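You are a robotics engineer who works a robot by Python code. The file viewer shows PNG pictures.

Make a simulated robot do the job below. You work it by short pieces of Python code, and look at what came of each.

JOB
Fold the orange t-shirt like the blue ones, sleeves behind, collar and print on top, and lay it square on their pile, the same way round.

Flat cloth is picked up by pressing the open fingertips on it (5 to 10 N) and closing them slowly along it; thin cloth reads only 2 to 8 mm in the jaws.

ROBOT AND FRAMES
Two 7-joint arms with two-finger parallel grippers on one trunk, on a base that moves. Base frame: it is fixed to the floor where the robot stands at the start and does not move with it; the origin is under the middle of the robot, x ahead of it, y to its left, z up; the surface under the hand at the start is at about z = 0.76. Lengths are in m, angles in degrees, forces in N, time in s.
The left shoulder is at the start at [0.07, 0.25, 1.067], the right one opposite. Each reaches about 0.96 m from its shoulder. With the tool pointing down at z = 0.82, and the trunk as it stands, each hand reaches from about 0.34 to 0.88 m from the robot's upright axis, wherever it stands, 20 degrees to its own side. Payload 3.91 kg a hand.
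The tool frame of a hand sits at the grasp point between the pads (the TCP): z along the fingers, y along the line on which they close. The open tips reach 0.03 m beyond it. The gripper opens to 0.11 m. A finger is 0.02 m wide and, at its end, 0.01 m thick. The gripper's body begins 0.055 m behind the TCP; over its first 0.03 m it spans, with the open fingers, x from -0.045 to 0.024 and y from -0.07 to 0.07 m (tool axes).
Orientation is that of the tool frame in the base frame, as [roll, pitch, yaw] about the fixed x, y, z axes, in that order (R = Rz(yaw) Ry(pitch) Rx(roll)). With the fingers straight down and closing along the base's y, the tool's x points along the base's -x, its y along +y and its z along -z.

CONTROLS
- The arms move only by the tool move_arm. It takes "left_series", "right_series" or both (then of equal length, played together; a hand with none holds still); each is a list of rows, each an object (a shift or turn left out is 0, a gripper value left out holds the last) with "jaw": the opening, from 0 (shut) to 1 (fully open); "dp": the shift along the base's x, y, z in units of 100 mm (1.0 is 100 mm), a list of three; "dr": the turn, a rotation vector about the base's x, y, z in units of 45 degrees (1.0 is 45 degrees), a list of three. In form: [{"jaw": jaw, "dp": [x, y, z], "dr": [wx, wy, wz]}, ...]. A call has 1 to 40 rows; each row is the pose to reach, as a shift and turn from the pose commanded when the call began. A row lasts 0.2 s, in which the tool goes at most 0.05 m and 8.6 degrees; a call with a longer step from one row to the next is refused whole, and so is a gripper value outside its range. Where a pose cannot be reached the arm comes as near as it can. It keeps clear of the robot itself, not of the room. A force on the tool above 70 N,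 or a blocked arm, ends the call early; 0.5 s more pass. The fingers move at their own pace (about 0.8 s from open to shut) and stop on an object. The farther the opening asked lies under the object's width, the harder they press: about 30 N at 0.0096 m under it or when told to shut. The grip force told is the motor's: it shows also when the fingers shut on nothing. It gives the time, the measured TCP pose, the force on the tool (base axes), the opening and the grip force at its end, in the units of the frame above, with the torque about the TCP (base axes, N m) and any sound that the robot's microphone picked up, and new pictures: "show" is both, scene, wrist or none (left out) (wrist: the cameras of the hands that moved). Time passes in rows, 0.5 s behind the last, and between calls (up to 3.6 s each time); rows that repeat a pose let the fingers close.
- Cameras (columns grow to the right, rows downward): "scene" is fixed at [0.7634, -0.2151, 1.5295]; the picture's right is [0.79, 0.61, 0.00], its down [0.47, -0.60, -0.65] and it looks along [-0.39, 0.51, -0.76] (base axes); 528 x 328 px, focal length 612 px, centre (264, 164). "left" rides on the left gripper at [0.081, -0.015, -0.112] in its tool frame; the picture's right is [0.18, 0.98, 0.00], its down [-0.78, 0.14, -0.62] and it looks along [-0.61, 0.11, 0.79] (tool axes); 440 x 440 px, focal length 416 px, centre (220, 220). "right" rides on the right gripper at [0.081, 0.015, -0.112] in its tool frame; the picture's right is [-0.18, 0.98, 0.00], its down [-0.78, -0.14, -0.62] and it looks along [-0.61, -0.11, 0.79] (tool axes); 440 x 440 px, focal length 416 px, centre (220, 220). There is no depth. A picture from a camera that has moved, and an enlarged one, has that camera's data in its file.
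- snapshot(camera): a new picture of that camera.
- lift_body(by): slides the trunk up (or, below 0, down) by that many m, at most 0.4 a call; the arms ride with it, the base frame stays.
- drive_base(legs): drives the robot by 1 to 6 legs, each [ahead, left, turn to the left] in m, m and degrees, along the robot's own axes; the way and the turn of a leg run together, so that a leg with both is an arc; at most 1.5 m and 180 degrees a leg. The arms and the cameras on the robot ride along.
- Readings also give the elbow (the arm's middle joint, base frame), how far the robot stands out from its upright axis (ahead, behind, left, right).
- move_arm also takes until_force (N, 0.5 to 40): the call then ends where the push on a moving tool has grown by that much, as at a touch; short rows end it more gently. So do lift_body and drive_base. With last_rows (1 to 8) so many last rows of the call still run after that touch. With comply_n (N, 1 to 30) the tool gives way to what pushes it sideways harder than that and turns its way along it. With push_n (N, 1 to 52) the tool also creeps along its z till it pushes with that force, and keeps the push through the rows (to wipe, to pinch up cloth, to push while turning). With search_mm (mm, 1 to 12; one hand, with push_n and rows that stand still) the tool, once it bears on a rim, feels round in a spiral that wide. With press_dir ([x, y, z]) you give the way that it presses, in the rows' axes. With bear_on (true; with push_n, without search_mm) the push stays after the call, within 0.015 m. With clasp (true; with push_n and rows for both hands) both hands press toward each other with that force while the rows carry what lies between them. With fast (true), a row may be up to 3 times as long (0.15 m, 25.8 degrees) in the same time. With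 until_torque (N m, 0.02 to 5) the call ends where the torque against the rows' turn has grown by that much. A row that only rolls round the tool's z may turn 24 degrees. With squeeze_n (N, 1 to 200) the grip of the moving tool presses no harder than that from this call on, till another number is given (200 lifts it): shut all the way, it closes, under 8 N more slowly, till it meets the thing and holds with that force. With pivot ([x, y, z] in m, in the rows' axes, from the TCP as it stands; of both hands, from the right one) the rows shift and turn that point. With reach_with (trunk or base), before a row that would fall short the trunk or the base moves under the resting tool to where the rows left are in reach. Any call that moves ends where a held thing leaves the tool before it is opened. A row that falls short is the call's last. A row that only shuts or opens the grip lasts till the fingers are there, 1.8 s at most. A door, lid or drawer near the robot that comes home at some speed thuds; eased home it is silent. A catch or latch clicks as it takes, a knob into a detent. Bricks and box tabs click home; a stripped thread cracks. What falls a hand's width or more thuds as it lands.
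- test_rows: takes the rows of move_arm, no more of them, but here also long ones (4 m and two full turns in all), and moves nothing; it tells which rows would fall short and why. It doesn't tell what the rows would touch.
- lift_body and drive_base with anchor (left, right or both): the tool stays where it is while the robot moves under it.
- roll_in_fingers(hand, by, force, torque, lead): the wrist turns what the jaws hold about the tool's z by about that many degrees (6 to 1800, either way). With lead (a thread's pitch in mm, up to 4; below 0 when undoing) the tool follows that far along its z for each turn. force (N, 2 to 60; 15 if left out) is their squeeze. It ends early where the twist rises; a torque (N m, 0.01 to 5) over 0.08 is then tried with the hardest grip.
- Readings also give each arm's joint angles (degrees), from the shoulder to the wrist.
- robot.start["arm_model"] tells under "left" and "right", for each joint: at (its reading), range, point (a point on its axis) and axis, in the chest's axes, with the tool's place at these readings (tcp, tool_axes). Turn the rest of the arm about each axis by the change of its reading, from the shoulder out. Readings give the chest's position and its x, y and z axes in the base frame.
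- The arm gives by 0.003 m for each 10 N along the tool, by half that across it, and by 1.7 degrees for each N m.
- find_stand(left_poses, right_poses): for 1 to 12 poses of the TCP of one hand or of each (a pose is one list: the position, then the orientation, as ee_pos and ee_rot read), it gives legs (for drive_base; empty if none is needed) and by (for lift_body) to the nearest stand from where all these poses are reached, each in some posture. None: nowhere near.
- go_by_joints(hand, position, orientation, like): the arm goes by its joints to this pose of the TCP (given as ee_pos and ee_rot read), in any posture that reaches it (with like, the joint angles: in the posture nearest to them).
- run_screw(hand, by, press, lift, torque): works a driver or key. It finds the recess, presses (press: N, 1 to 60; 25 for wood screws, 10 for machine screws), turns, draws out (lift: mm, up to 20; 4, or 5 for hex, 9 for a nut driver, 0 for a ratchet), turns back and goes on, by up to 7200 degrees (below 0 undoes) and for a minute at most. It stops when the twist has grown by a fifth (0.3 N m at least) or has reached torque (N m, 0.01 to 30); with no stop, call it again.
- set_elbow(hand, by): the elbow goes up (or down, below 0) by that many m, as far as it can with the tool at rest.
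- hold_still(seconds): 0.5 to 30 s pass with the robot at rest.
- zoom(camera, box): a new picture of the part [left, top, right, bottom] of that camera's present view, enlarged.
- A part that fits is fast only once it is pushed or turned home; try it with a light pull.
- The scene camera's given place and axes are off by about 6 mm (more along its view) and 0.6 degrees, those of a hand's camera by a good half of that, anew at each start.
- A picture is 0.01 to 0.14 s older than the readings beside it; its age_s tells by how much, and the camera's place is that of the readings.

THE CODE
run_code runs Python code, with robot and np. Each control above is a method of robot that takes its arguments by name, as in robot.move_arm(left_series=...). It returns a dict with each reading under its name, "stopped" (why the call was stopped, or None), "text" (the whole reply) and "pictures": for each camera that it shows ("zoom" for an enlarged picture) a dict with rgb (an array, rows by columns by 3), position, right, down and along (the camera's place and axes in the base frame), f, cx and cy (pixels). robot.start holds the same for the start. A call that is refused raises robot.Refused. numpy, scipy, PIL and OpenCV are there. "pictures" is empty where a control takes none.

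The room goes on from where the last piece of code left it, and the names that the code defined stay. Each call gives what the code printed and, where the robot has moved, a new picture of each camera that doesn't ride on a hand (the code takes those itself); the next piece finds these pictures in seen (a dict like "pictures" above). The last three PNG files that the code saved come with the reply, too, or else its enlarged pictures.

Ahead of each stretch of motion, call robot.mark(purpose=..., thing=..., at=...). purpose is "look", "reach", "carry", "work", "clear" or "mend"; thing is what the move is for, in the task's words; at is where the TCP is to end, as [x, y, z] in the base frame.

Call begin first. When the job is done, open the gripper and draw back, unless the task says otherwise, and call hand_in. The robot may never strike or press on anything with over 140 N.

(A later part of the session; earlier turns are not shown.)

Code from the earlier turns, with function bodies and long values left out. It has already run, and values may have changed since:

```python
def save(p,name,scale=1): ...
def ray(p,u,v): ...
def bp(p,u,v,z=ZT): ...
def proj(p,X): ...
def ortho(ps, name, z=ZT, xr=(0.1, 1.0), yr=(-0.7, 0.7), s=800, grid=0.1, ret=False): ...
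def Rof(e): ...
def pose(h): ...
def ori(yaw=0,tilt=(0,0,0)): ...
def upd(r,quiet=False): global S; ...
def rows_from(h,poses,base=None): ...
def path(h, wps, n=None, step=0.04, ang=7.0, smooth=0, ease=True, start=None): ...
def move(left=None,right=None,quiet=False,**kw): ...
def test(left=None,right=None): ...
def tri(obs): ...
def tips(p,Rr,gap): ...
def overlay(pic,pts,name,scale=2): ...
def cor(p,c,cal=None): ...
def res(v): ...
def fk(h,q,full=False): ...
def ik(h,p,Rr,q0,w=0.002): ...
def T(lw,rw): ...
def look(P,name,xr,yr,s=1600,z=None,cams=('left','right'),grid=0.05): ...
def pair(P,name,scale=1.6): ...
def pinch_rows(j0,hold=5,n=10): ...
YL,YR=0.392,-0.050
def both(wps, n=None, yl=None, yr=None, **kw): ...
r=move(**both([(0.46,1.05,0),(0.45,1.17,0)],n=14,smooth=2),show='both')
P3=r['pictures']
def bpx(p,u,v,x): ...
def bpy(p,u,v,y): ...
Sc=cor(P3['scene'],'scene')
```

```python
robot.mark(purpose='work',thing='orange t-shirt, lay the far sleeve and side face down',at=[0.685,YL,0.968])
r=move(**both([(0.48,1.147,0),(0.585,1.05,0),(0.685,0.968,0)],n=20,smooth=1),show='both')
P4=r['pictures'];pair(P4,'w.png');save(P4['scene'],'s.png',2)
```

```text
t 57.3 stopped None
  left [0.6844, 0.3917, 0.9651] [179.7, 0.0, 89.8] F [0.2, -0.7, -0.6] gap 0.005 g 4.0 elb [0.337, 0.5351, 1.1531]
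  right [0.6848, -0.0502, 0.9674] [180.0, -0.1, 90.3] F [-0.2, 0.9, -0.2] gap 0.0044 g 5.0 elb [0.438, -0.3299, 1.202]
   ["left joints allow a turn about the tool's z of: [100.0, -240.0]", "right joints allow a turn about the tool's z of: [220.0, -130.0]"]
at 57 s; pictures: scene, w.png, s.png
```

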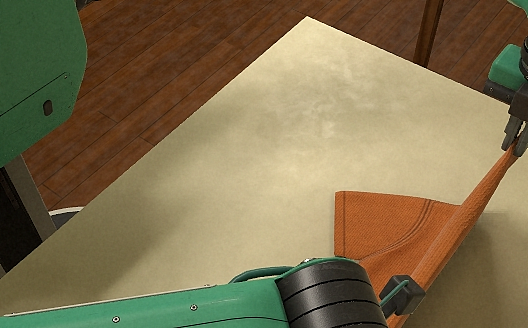

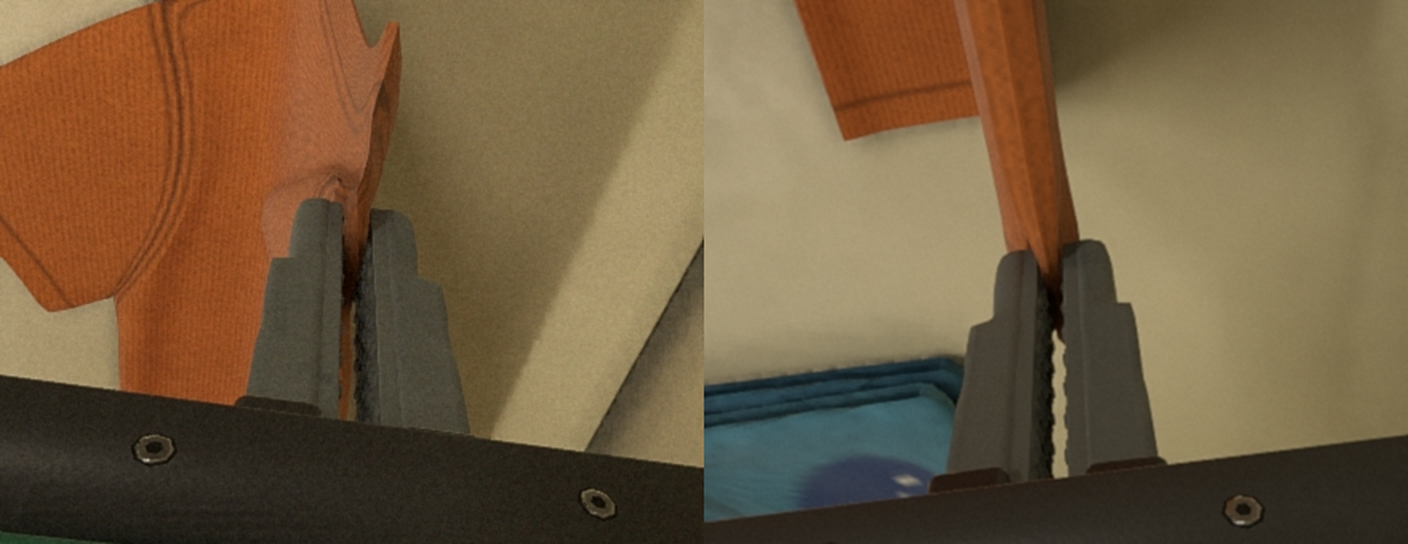

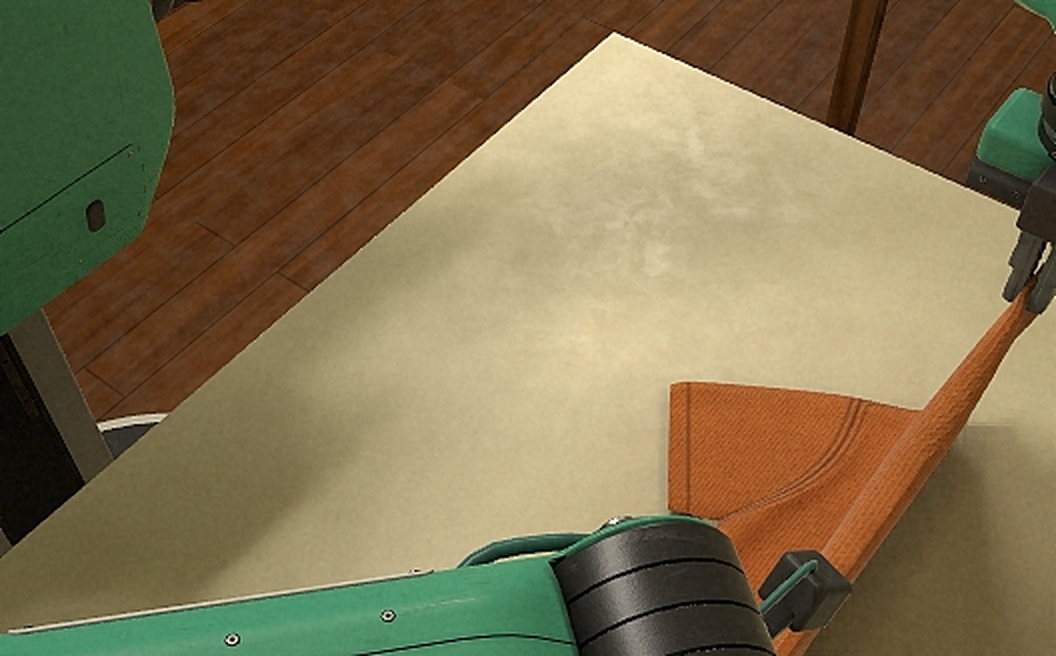

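```python
ZT=0.762
Lc=cor(P4['left'],'left');Rc=cor(P4['right'],'right');Sc=cor(P4['scene'],'scene')
print('L pit',bp(Lc,115/1.6,296/1.6,0.764),'edge',bp(Lc,120/1.6,385/1.6,0.764),'seam',bp(Lc,165/1.6,3/1.6,0.764))
print('R corner',bp(Rc,(845-704)/1.6,140/1.6,0.764),'edge',bp(Rc,(795-704)/1.6,0,0.764))
print('S cuff',bp(Sc,671/2,383/2,0.764),bp(Sc,668/2,511/2,0.764),'pit',bp(Sc,718/2,520/2,0.764),'seam',bp(Sc,860/2,399/2,0.764))
look(P4,'o1.png',(0.4,0.8),(-0.3,0.5),z=0.764)
```

```text
L pit [0.5769 0.2416 0.764 ] edge [0.5771 0.1743 0.764 ] seam [0.6041 0.3969 0.764 ]
R corner [ 0.5803 -0.061   0.764 ] edge [ 0.5815 -0.0001  0.764 ]
S cuff [0.4781 0.3128 0.764 ] [0.5417 0.2144 0.764 ] pit [0.5742 0.2301 0.764 ] seam [0.6023 0.3892 0.764 ]
at 57 s; pictures: o1.png
```

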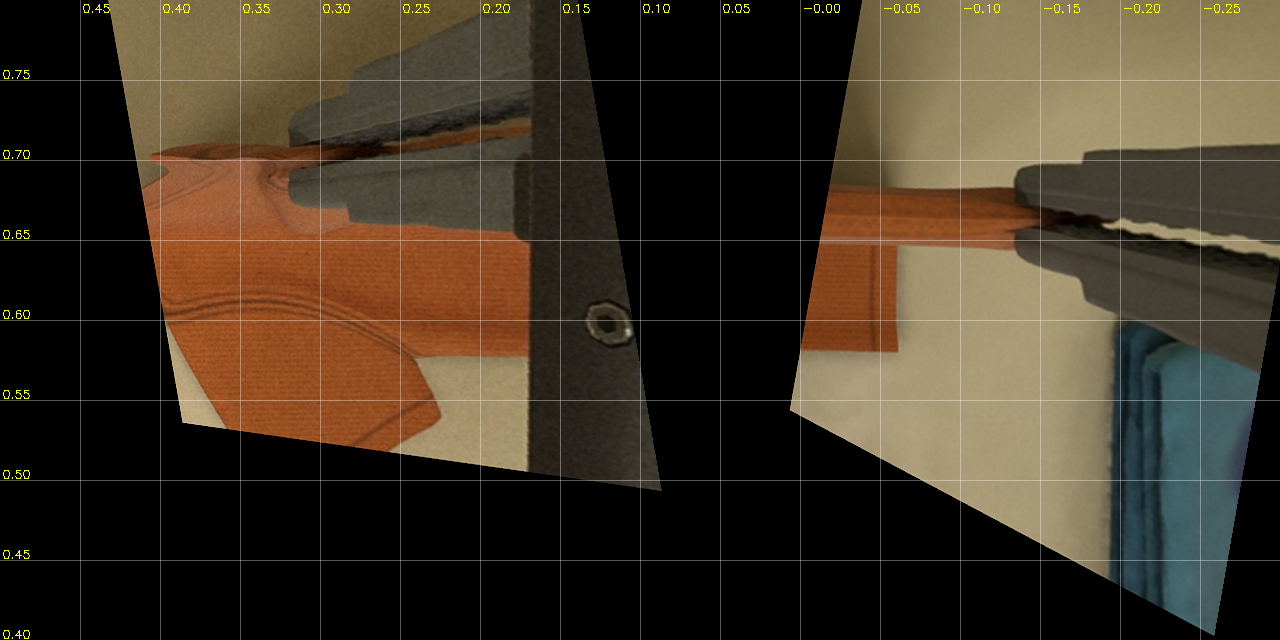

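```python
def tipw(x,z,t): return (x-0.03*np.sin(np.radians(t)),z+0.03*np.cos(np.radians(t)),t)
robot.mark(purpose='work',thing='orange t-shirt, fold the front over both sleeves',at=[0.52,YL,0.83])
r=move(**both([tipw(0.665,0.925,3),tipw(0.58,0.838,20),tipw(0.535,0.806,30)],n=16,smooth=1),show='both')
P5=r['pictures'];pair(P5,'w.png');save(P5['scene'],'s.png',2)
```

```text
t 61.6 stopped None
  left [0.5205, 0.3928, 0.8296] [150.1, 0.4, 90.1] F [0.1, -1.2, -0.5] gap 0.0048 g 3.4 elb [0.1601, 0.6399, 1.079]
  right [0.5198, -0.0501, 0.8323] [150.1, 0.3, 89.9] F [0.0, 0.2, -0.3] gap 0.0044 g 5.0 elb [0.4271, -0.349, 1.218]
   ["left joints allow a turn about the tool's z of: [140.0, -200.0]", "right joints allow a turn about the tool's z of: [200.0, -210.0]"]
at 62 s; pictures: scene, w.png, s.png
```

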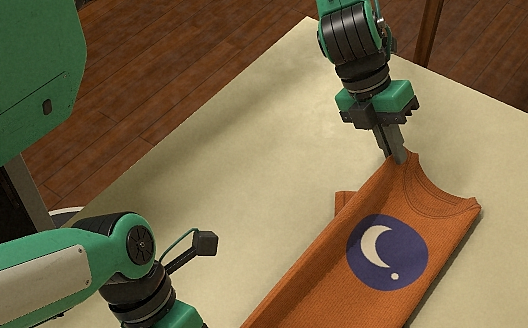

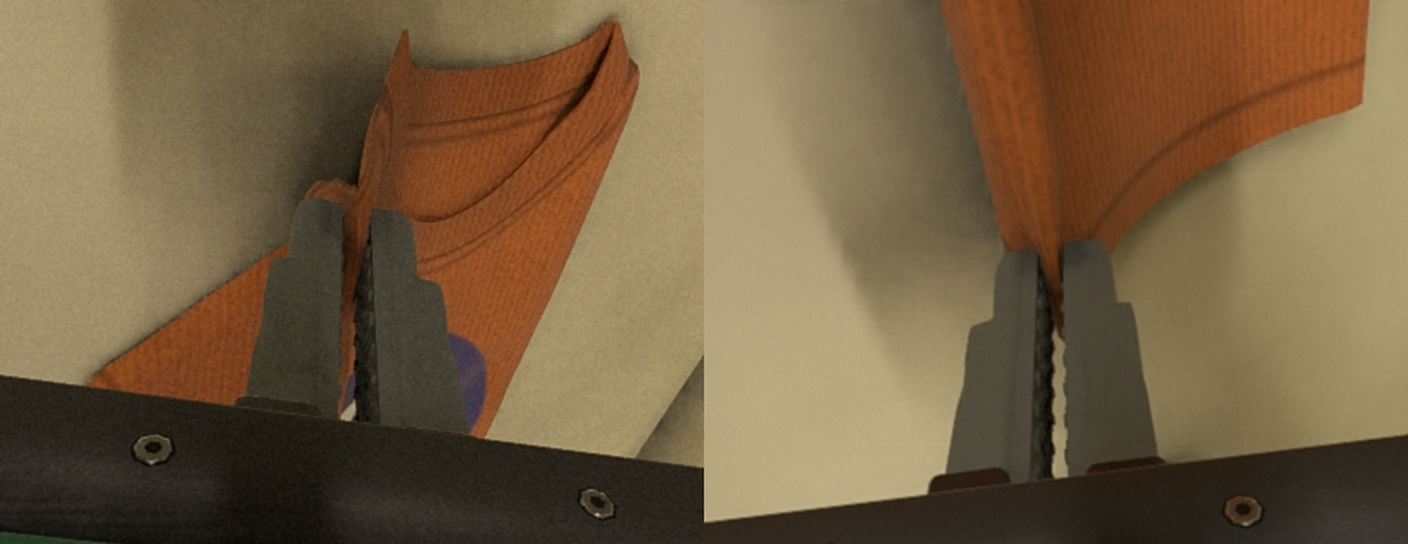

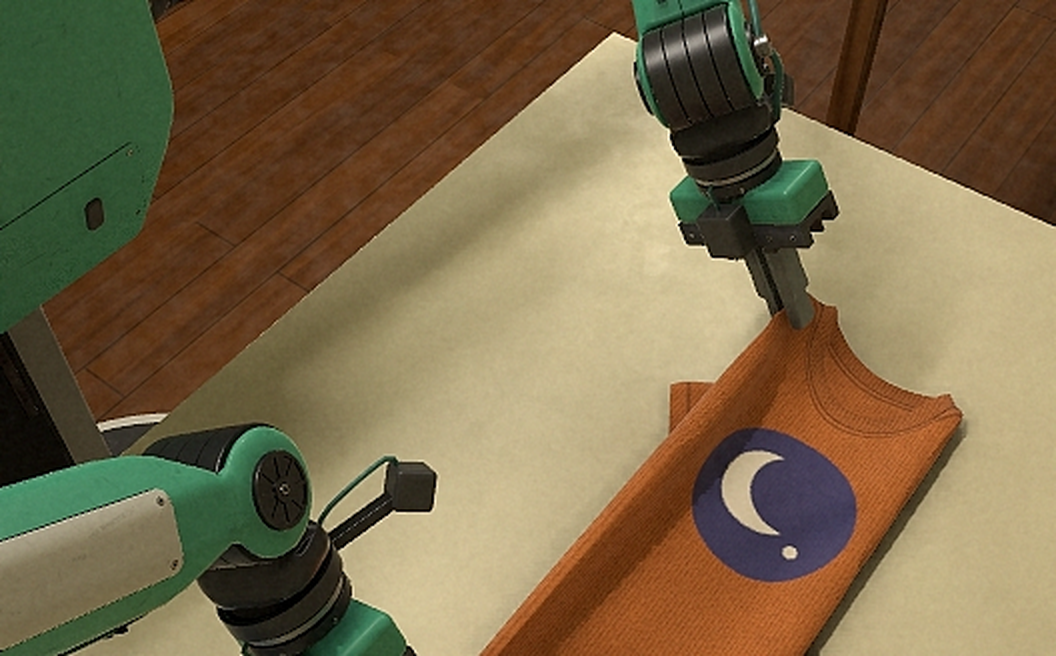

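```python
Lc=cor(P5['left'],'left');Rc=cor(P5['right'],'right');Sc=cor(P5['scene'],'scene')
print('S fold',bp(Sc,962/2,415/2,0.772),bp(Sc,808/2,655/2,0.772),'collar tip',bp(Sc,950/2,395/2,0.775),'disc far',bp(Sc,848/2,545/2,0.775))
print('R fold',bp(Rc,(1362-704)/1.6,103/1.6,0.77),bp(Rc,(1369-704)/1.6,0,0.77))
print('L fold',bp(Lc,638/1.6,70/1.6,0.772),bp(Lc,485/1.6,430/1.6,0.772),bp(Lc,617/1.6,21/1.6,0.775))
look(P5,'o1.png',(0.4,0.8),(-0.15,0.5),z=0.773,cams=('scene','right'))
```

```text
S fold [0.672  0.4165 0.772 ] [0.6779 0.1748 0.772 ] collar tip [0.6568 0.4259 0.775 ] disc far [0.659 0.262 0.775]
R fold [ 0.684  -0.0612  0.77  ] [ 0.6823 -0.0267  0.77  ]
L fold [0.6575 0.424  0.772 ] [0.6604 0.2519 0.772 ] [0.6341 0.4387 0.775 ]
at 62 s; pictures: o1.png
```

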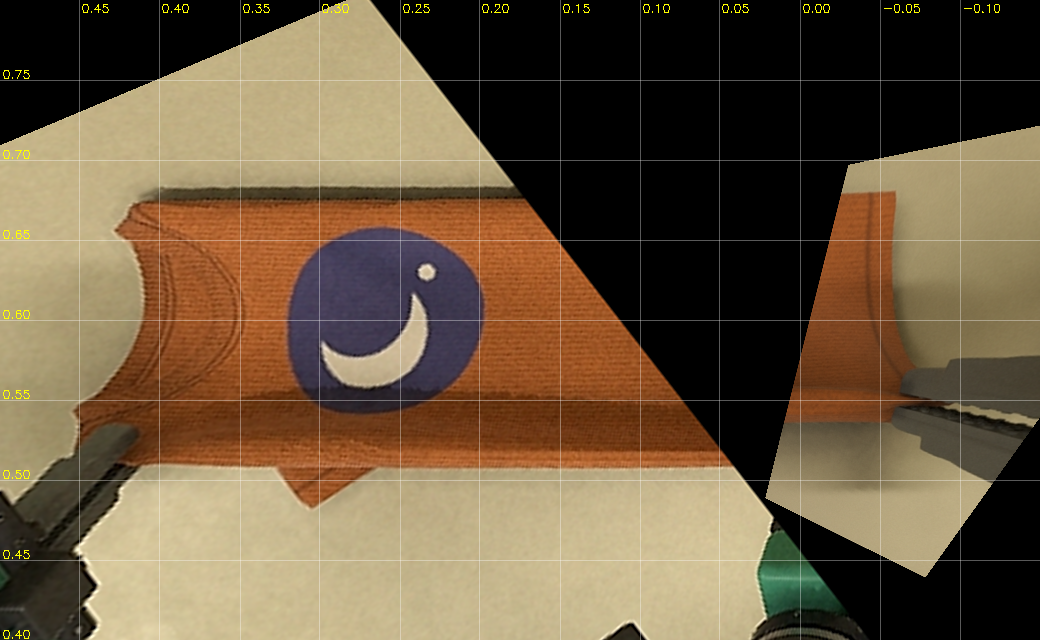

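```python
robot.mark(purpose='work',thing='orange t-shirt, lay the near fold down',at=[0.467,YL,0.803])
r=move(**both([tipw(0.505,0.791,36),tipw(0.486,0.780,40)],n=8,smooth=1),show='both')
P6=r['pictures'];pair(P6,'w.png');save(P6['scene'],'s.png',2)
look(P6,'o1.png',(0.4,0.8),(-0.15,0.5),z=0.773,cams=('scene','right'))
```

```text
t 63.7 stopped None
  left [0.4664, 0.3912, 0.8011] [139.8, -0.1, 90.1] F [0.1, -0.8, -0.3] gap 0.0048 g 3.6 elb [0.102, 0.6491, 1.0601]
  right [0.4666, -0.0504, 0.803] [140.1, -0.4, 89.6] F [0.0, -0.1, -0.3] gap 0.0044 g 5.7 elb [0.4462, -0.317, 1.1861]
   ["left joints allow a turn about the tool's z of: [150.0, -190.0]", "right joints allow a turn about the tool's z of: [180.0, -240.0]"]
at 64 s; pictures: scene, w.png, s.png, o1.png
```

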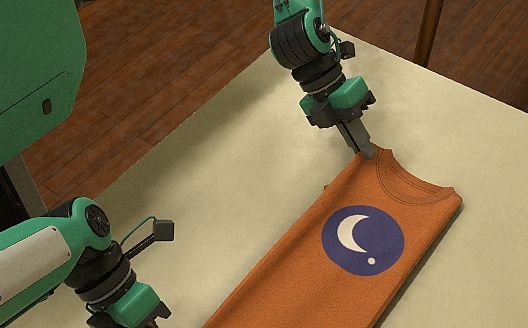

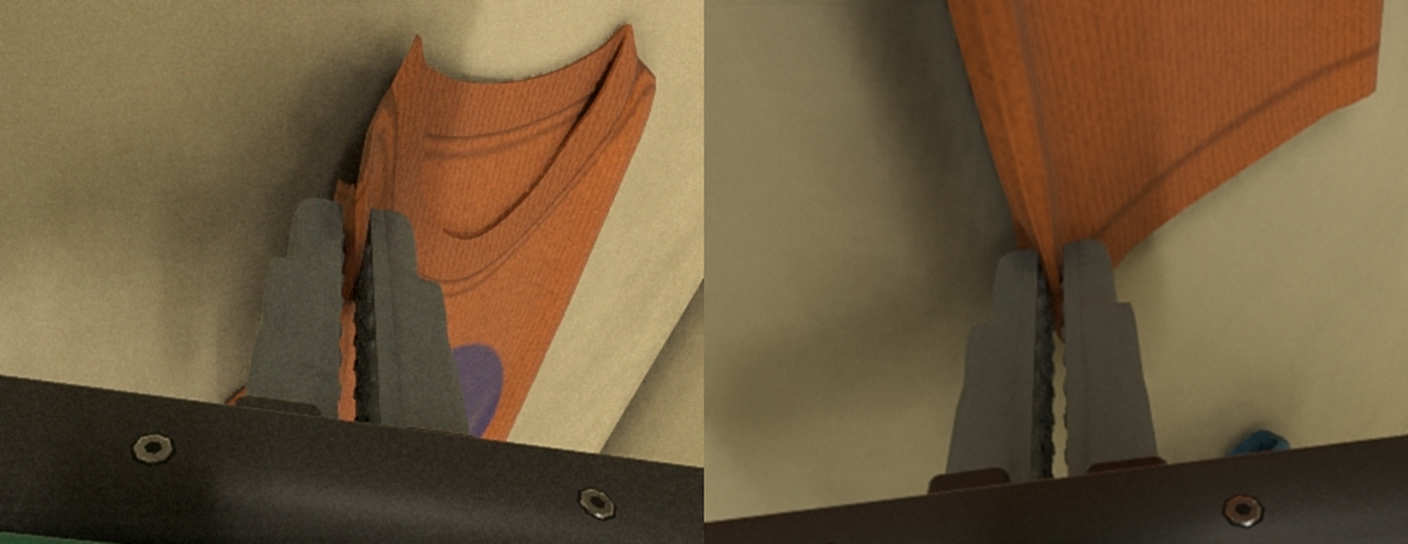

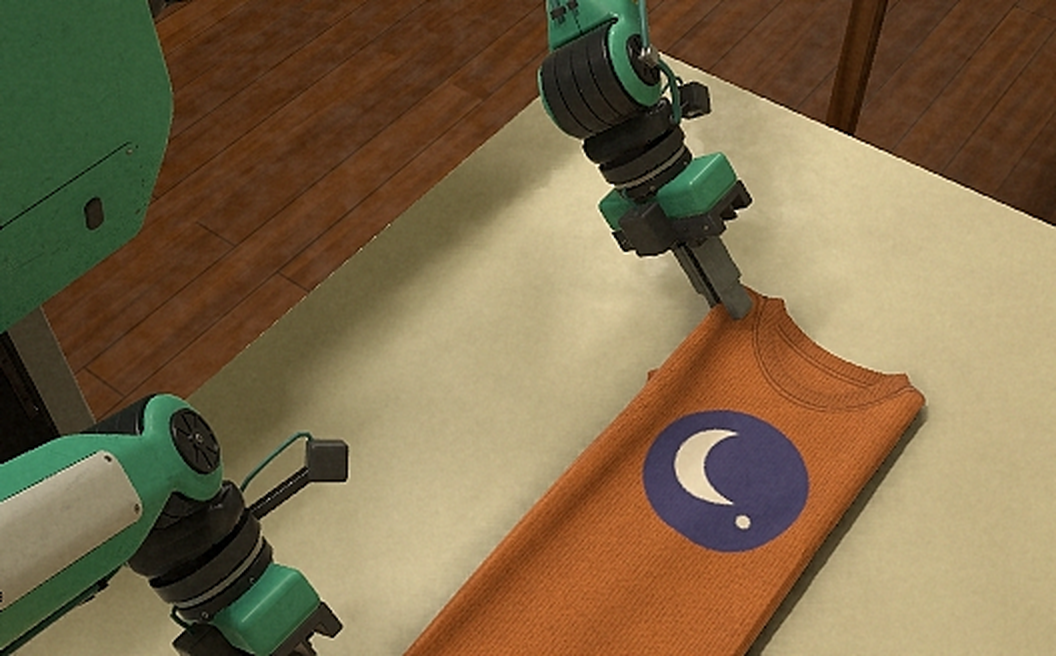

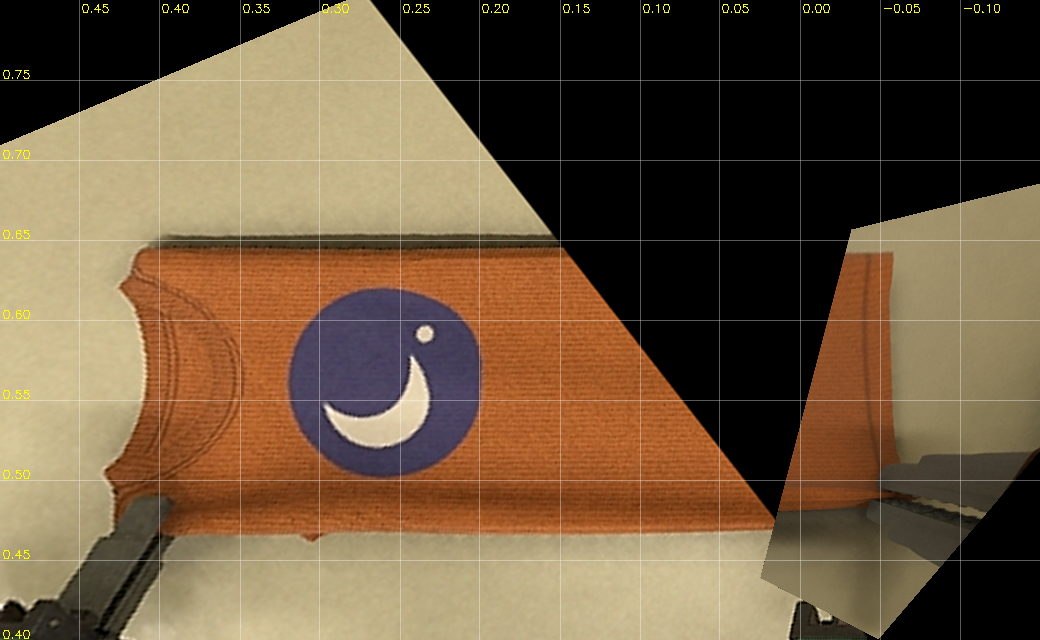

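```python
z1=robot.zoom(camera='scene',box=[290,130,480,290])['pictures']['zoom'];save(z1,'z1.png',2)
z2=robot.zoom(camera='left',box=[130,0,440,310])['pictures']['zoom'];save(z2,'z2.png',2)
z3=robot.zoom(camera='right',box=[130,0,440,310])['pictures']['zoom'];save(z3,'z3.png',2)
```

```text
at 64 s; pictures: z1.png, z2.png, z3.png
```

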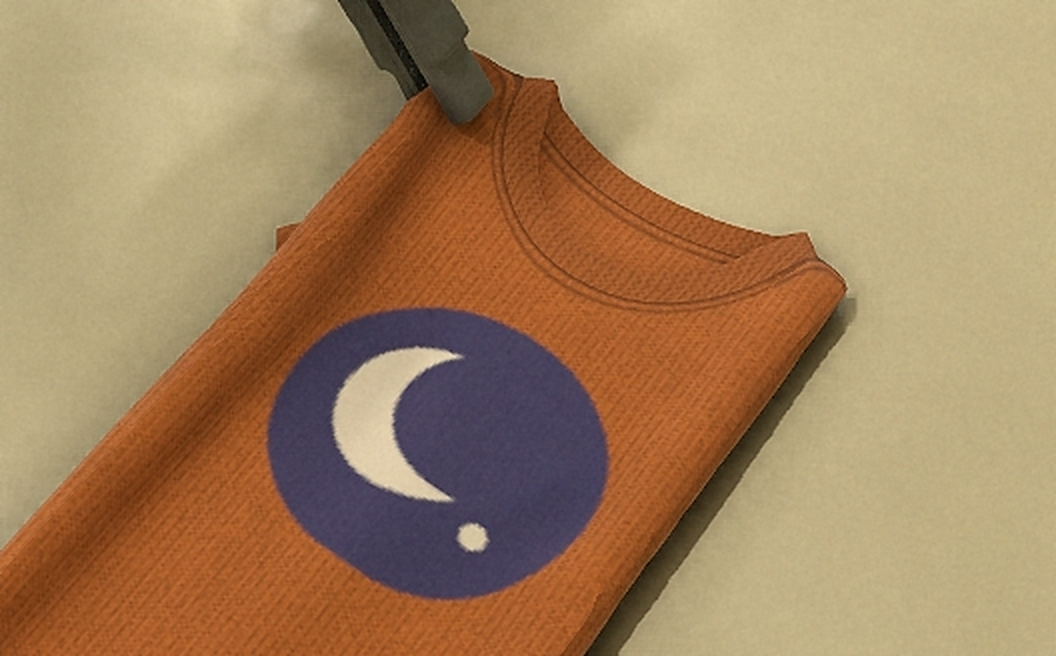

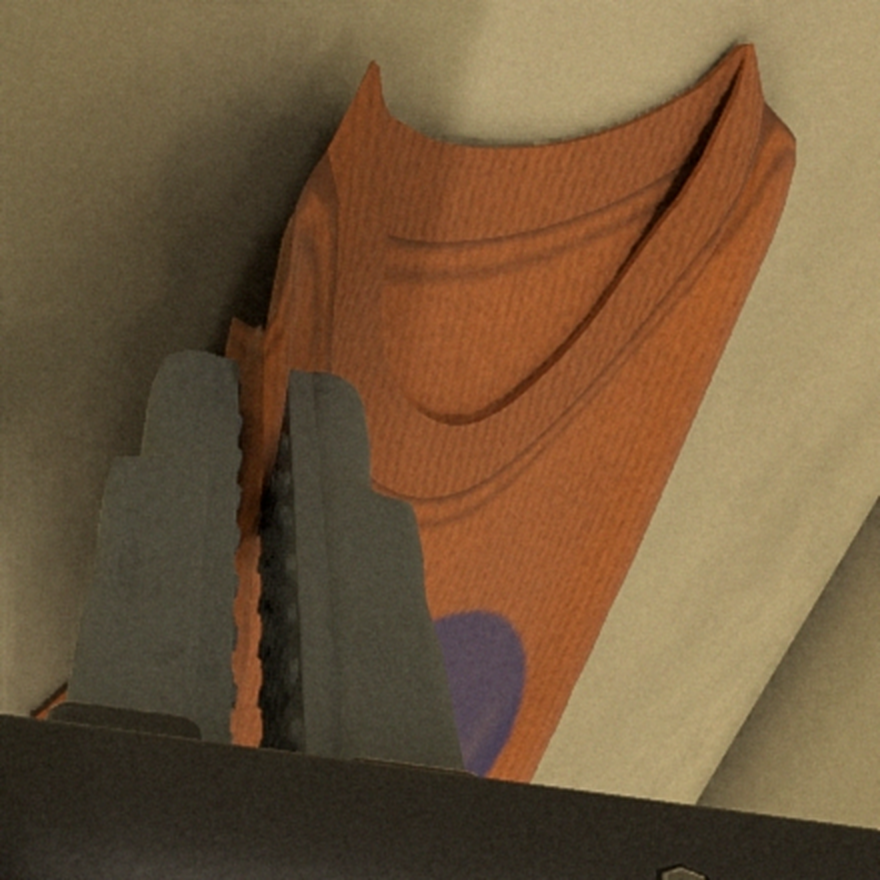

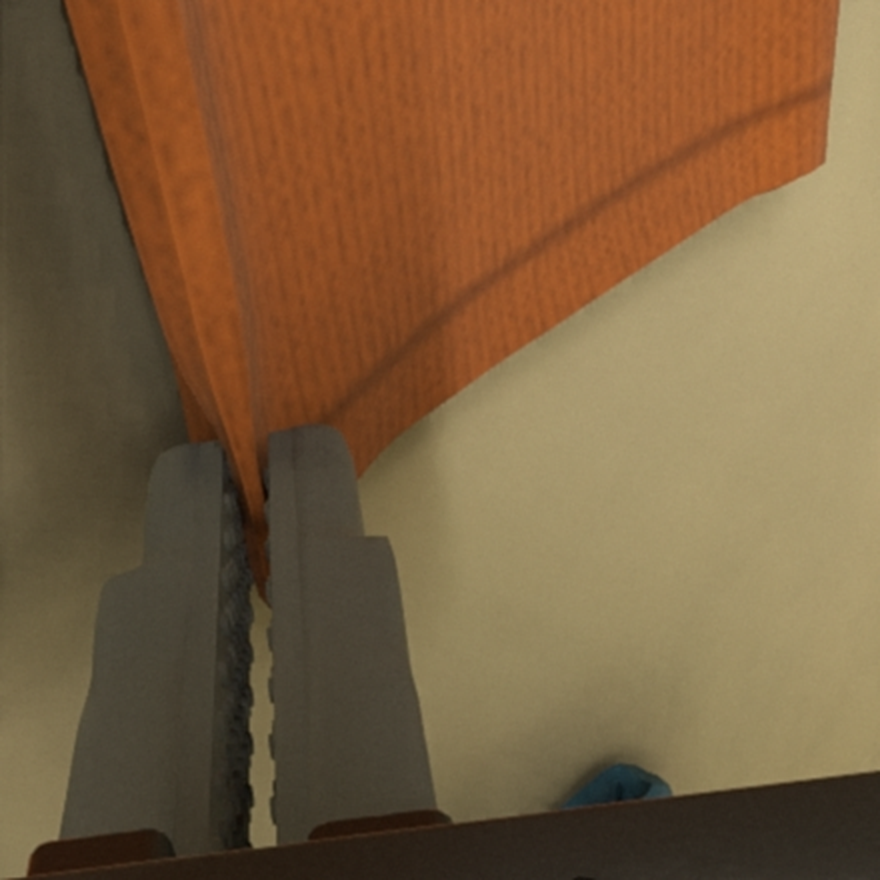

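```python
robot.mark(purpose='mend',thing='orange t-shirt, reset the far fold to the width of the pile',at=[0.68,YL,0.984])
r=move(**both([tipw(0.525,0.825,30),tipw(0.62,0.925,8),tipw(0.68,0.954,0)],n=16,smooth=2),show='both')
P7=r['pictures'];pair(P7,'w.png');save(P7['scene'],'s.png',2)
look(P7,'o1.png',(0.4,0.8),(-0.3,0.5),z=0.764)
```

```text
t 67.5 stopped None
  left [0.6796, 0.3918, 0.9817] [180.0, 0.0, 89.9] F [-0.1, -0.6, -0.3] gap 0.0048 g 4.3 elb [0.3342, 0.536, 1.16]
  right [0.6803, -0.0495, 0.9839] [179.7, -0.1, 90.3] F [0.1, 0.6, -0.3] gap 0.0044 g 4.9 elb [0.432, -0.3291, 1.218]
   ["left joints allow a turn about the tool's z of: [100.0, -240.0]", "right joints allow a turn about the tool's z of: [220.0, -130.0]"]
at 67 s; pictures: scene, w.png, s.png, o1.png
```

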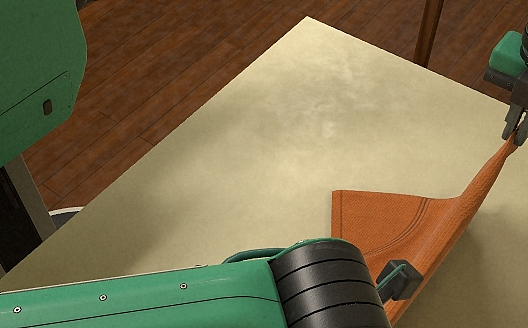

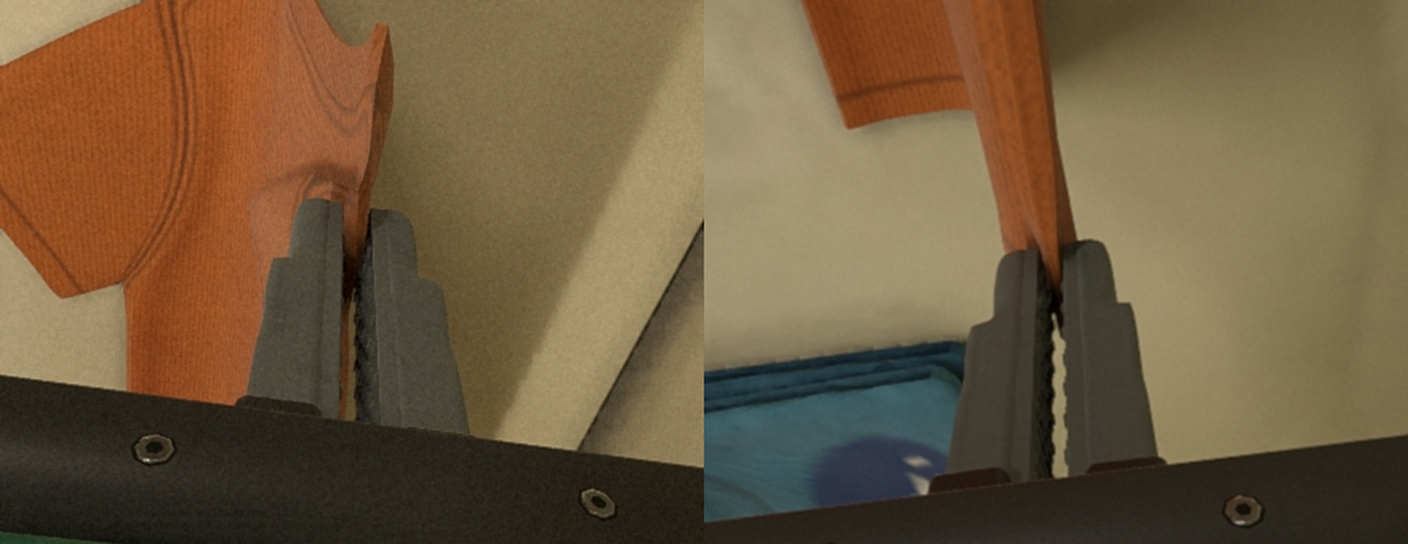

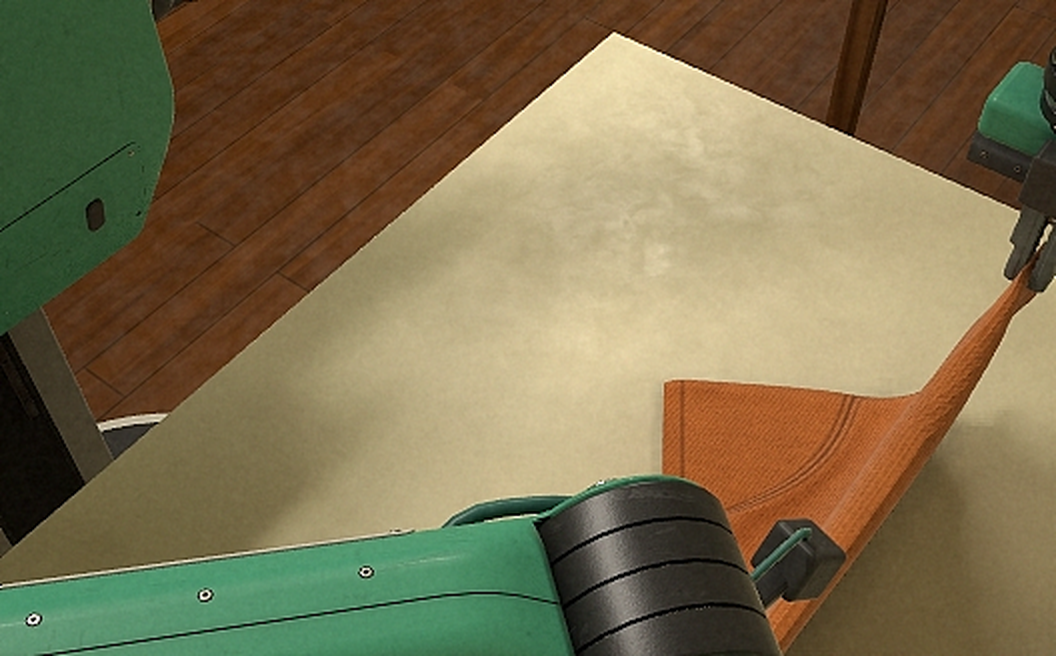

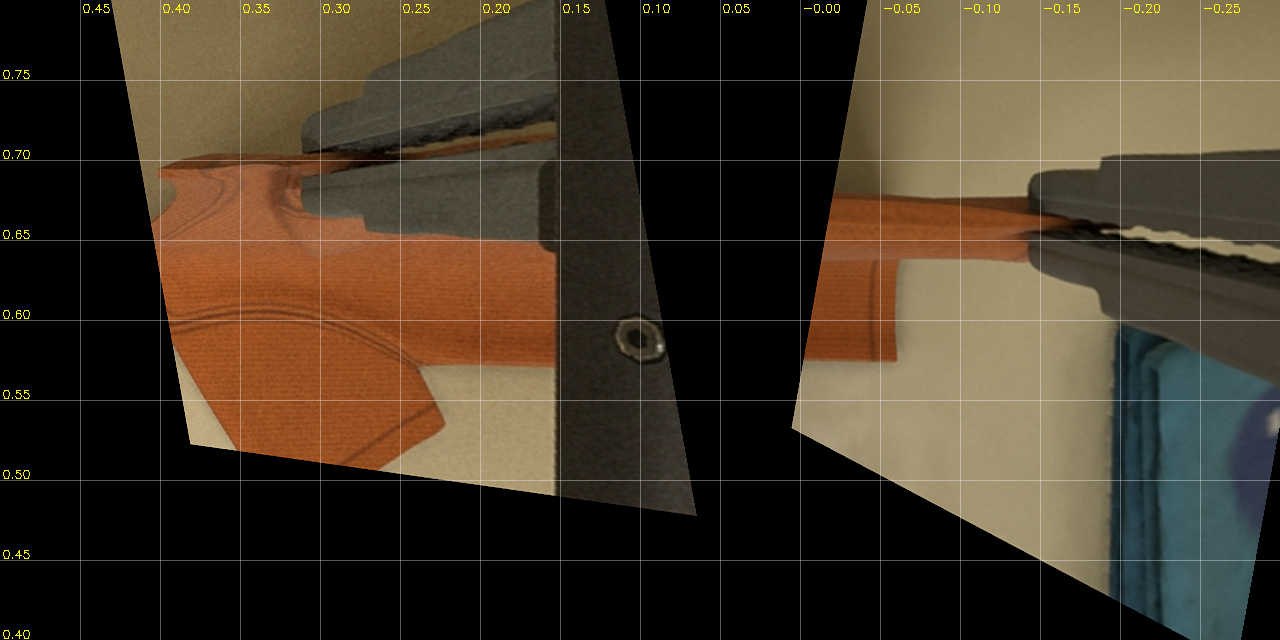

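```python
robot.mark(purpose='work',thing='orange t-shirt, fold the front over both sleeves',at=[0.437,YL,0.803])
mv=both([tipw(0.64,0.94,4),tipw(0.55,0.85,20),tipw(0.50,0.807,31),tipw(0.456,0.780,40)],n=24,smooth=1)
test(**mv)
r=move(**mv,show='both')
P8=r['pictures'];pair(P8,'w.png');save(P8['scene'],'s.png',2)
look(P8,'o1.png',(0.35,0.75),(-0.15,0.5),z=0.773,cams=('scene','right'))
```

```text
every row is in reach
t 72.8 stopped None
  left [0.4373, 0.3924, 0.8001] [140.0, 0.2, 90.1] F [0.1, -1.2, -0.3] gap 0.0048 g 3.0 elb [0.0721, 0.65, 1.0582]
  right [0.4364, -0.0496, 0.8027] [140.1, 0.1, 89.7] F [-0.1, 0.1, -0.2] gap 0.0044 g 5.6 elb [0.4478, -0.295, 1.1931]
   ["left joints allow a turn about the tool's z of: [150.0, -190.0]", "right joints allow a turn about the tool's z of: [180.0, -240.0]"]
at 73 s; pictures: scene, w.png, s.png, o1.png
```

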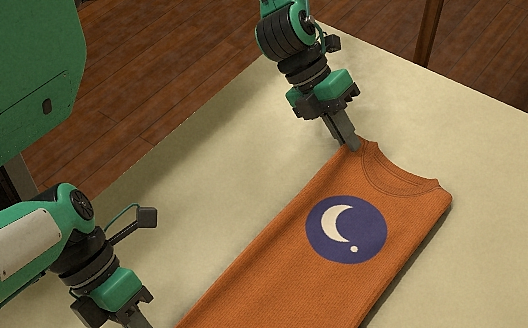

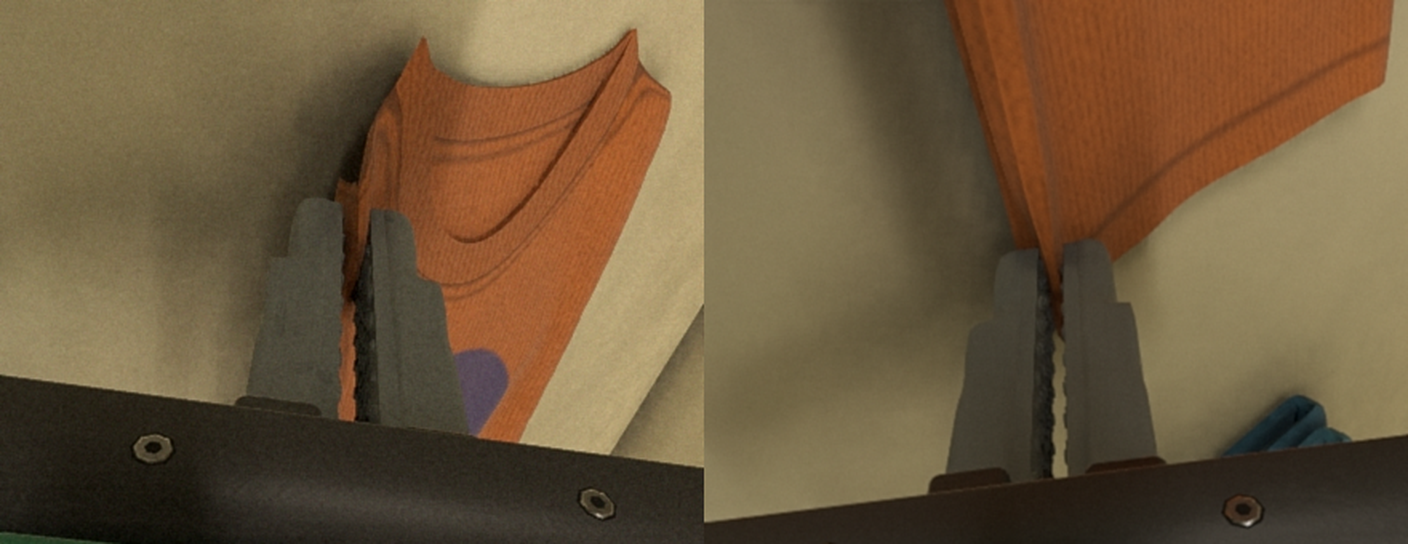

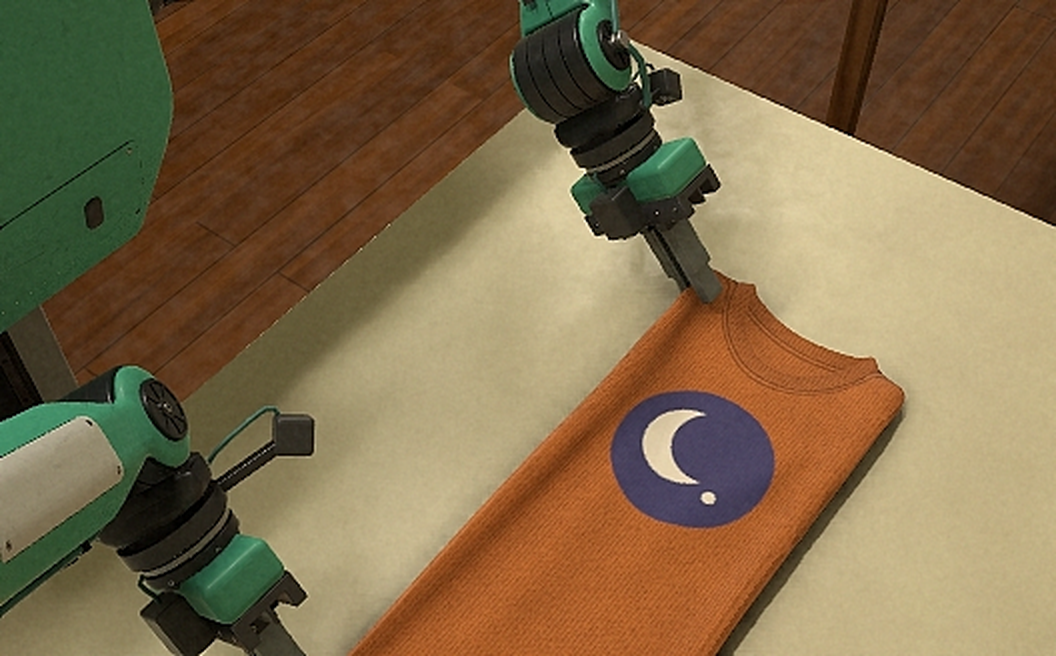

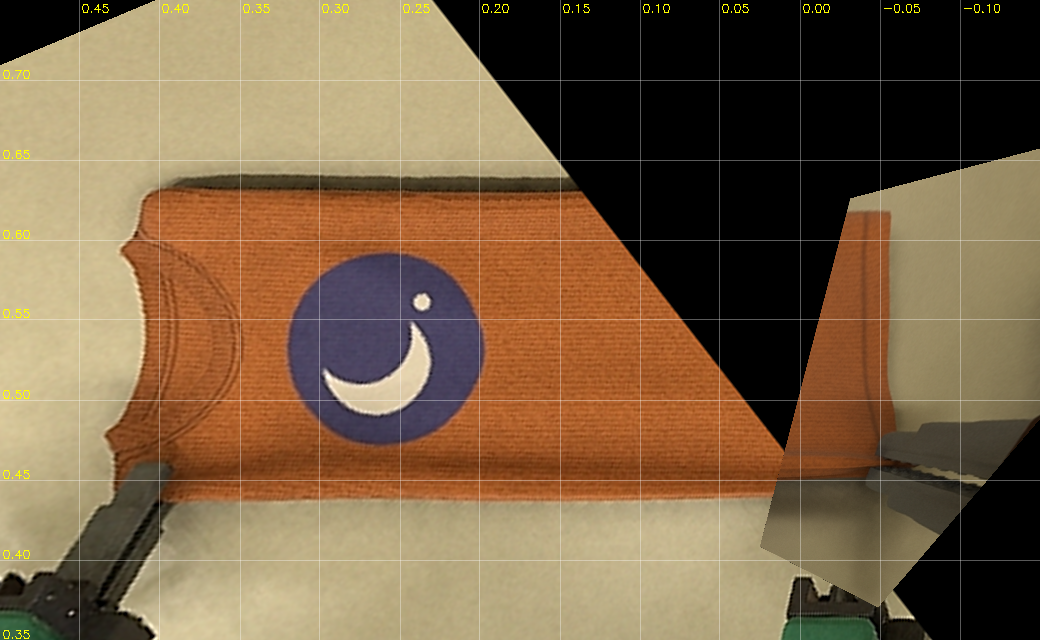

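```python
JR=0.022/0.11;J2=0.06/0.11
o40=ori(-90,(0,-40,0))
pL,_=pose('left');pR,_=pose('right')
back=np.array([-0.036,0,0.028])
rl=[(pL+back*f,o40,JR) for f in(0,0.02,0.06,0.25,0.6,1.0)]
rr=[(pR+back*f,o40,JR) for f in(0,0.02,0.06,0.25,0.6,1.0)]
GL=np.array([0.607,0.182,0.865]);GR=np.array([0.460,0.182,0.865])
al=path('left',[([0.40,0.385,0.875],ori(-95,(0,-30,0)),JR),([0.55,0.29,0.90],ori(-150,(0,-8,0)),J2),(GL,ori(-180),J2)],n=18,smooth=2,start=(rl[-1][0],o40))
ar=path('right',[([0.395,-0.04,0.875],ori(-95,(0,-30,0)),JR),([0.43,0.09,0.90],ori(-150,(0,-8,0)),J2),(GR,ori(-180),J2)],n=18,smooth=2,start=(rr[-1][0],o40))
test(left=rl+al,right=rr+ar)
robot.mark(purpose='clear',thing='orange t-shirt',at=list(pL+back))
r=move(left=rl,right=rr,show='both')
P9=r['pictures'];pair(P9,'w.png');save(P9['scene'],'s.png',2)
```

```text
left hand would fall short: row 6, 7, 8 (row 6: joint 4 at its end (1 is at the shoulder); short by 0.012 m and 0.0 degrees; another posture of the arm reaches the last pose; with reach_with the robot looks for a place from which the rows are in reach)
t 74.5 stopped None
  left [0.4113, 0.3935, 0.8212] [140.4, -0.1, 90.1] F [-0.3, 0.1, -0.4] gap 0.0218 g 0.0 elb [0.034, 0.6491, 1.0522]
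  right [0.4006, -0.0503, 0.8316] [140.2, 0.2, 90.2] F [-0.3, -0.8, -0.3] gap 0.0224 g 0.0 elb [0.441, -0.2859, 1.2131]
   ['left hand out of reach, approached as far as the arm can: row 6 (row 6: joint 4 at its end (1 is at the shoulder); short by 0.012 m and 0.0 degrees)', "left joints allow a turn about the tool's z of: [150.0, -200.0]", "right joints allow a turn about the tool's z of: [160.0, -100.0]"]
at 74 s; pictures: scene, w.png, s.png
```

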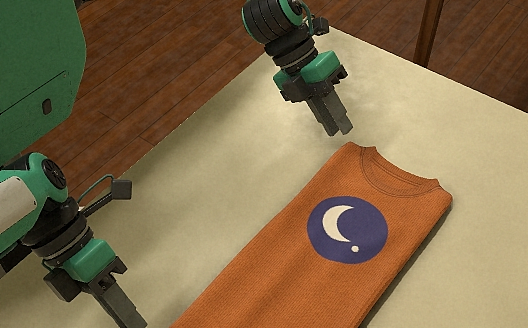

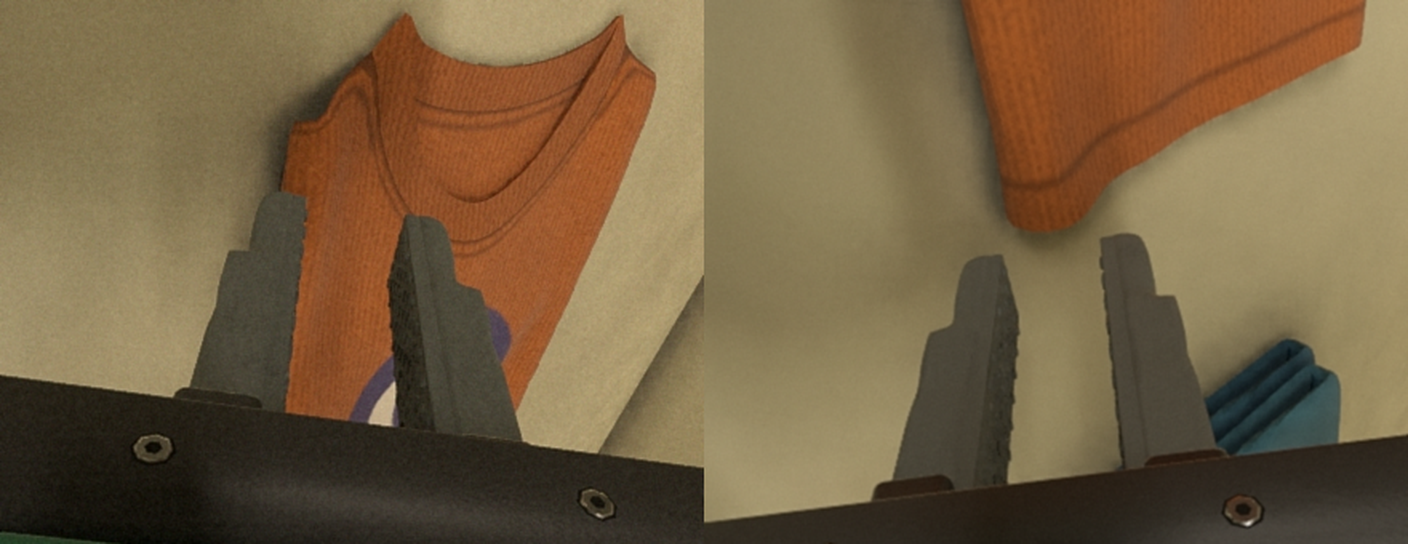

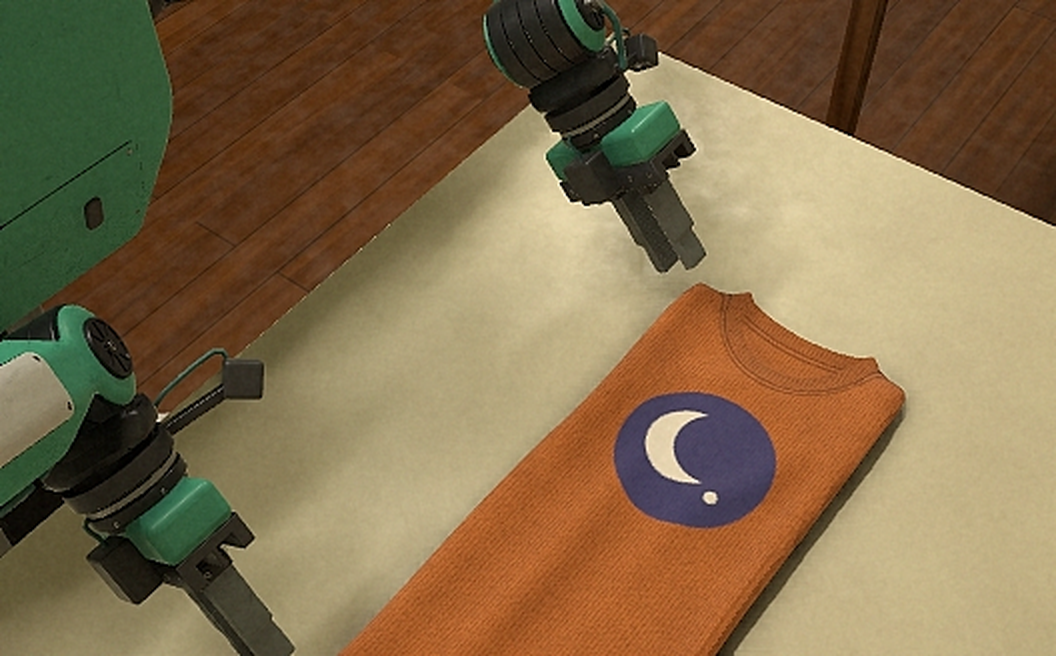

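```python
look(P9,'o1.png',(0.35,0.75),(-0.15,0.5),z=0.775,cams=('scene','right'))
Lc=cor(P9['left'],'left');Sc=cor(P9['scene'],'scene')
print('collar tips',tri([(Lc,408/1.6,14/1.6),(Sc,750/2,293/2)]),tri([(Lc,621/1.6,16/1.6),(Sc,875/2,358/2)]))
for t in (0,20,30,40):
    o=ori(-87,(0,t,0))
    print(t,robot.find_stand(left_poses=[[0.60,-0.227,0.835,*o.as_euler('xyz',degrees=True)]],right_poses=[[0.606,-0.377,0.835,*o.as_euler('xyz',degrees=True)]])['text'])
    for dy in (0,0.1,0.2):
        q,e=ik('left',np.array([0.60,-0.227+dy,0.835]),o,[108,40,-110,60,83,-90,-36]);q2,e2=ik('right',np.array([0.606,-0.377+dy,0.835]),o,[115,40,-110,90,-80,80,-36])
        print('  ',dy,np.round(q),round(e,2),np.round(q2),round(e2,2))
```

```text
collar tips (array([0.4747, 0.4344, 0.7593]), array([0.0013, 0.0013])) (array([0.5901, 0.4351, 0.7581]), array([0.0024, 0.0024]))
0 legs: [[0.075, -0.075, 0.0]]
by: 0.0
   0 [ 90. -18. -98.  50.  95. -84. -19.] 0.0 [ 105.   56. -117.   94.  -82.   75.  -57.] 0.0
   0.1 [ 92.  -2. -99.  70.  95. -82. -15.] 0.0 [ 104.   46. -116.   97.  -82.   73.  -45.] 0.0
   0.2 [  93.   12. -101.   84.   95.  -80.  -16.] 0.0 [ 102.   35. -114.   96.  -81.   73.  -35.] 0.0
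20 legs: [[0.15, -0.075, 0.0]]
by: 0.0
   0 [ 85. -20. -90.  38. 103. -96. -29.] 2.12 [ 100.   48. -115.   79.  -70.   92.  -65.] 0.0
   0.1 [ 88.  -7. -96.  53. 109. -95. -27.] 0.0 [  99.   40. -113.   83.  -68.   90.  -55.] 0.0
   0.2 [ 90.   7. -98.  68. 110. -92. -27.] 0.0 [  98.   30. -111.   82.  -66.   88.  -46.] 0.0
30 legs: [[0.15, -0.15, 0.0]]
by: 0.0
   0 [  84.  -20.  -90.   34.  110. -100.  -31.] 3.74 [  98.   43. -114.   71.  -66.  101.  -68.] 0.0
   0.1 [  85.  -11.  -93.   41.  113. -103.  -33.] 0.0 [  97.   36. -112.   75.  -62.   99.  -58.] 0.0
   0.2 [  87.    5.  -96.   60.  115. -100.  -31.] 0.0 [  95.   27. -109.   74.  -60.   97.  -50.] 0.0
40 legs: [[0.15, -0.15, 0.0]]
by: 0.0
   0 [  83.  -20.  -90.   31.  116. -105.  -31.] 5.4 [  94.   39. -114.   63.  -63.  111.  -71.] 0.0
   0.1 [  84.  -18.  -95.   26.  118. -112.  -39.] 0.0 [  93.   33. -111.   67.  -58.  108.  -61.] 0.0
   0.2 [  84.    1.  -94.   50.  120. -109.  -34.] 0.0 [  92.   24. -108.   66.  -55.  106.  -53.] 0.0
at 74 s; pictures: scene, o1.png
```

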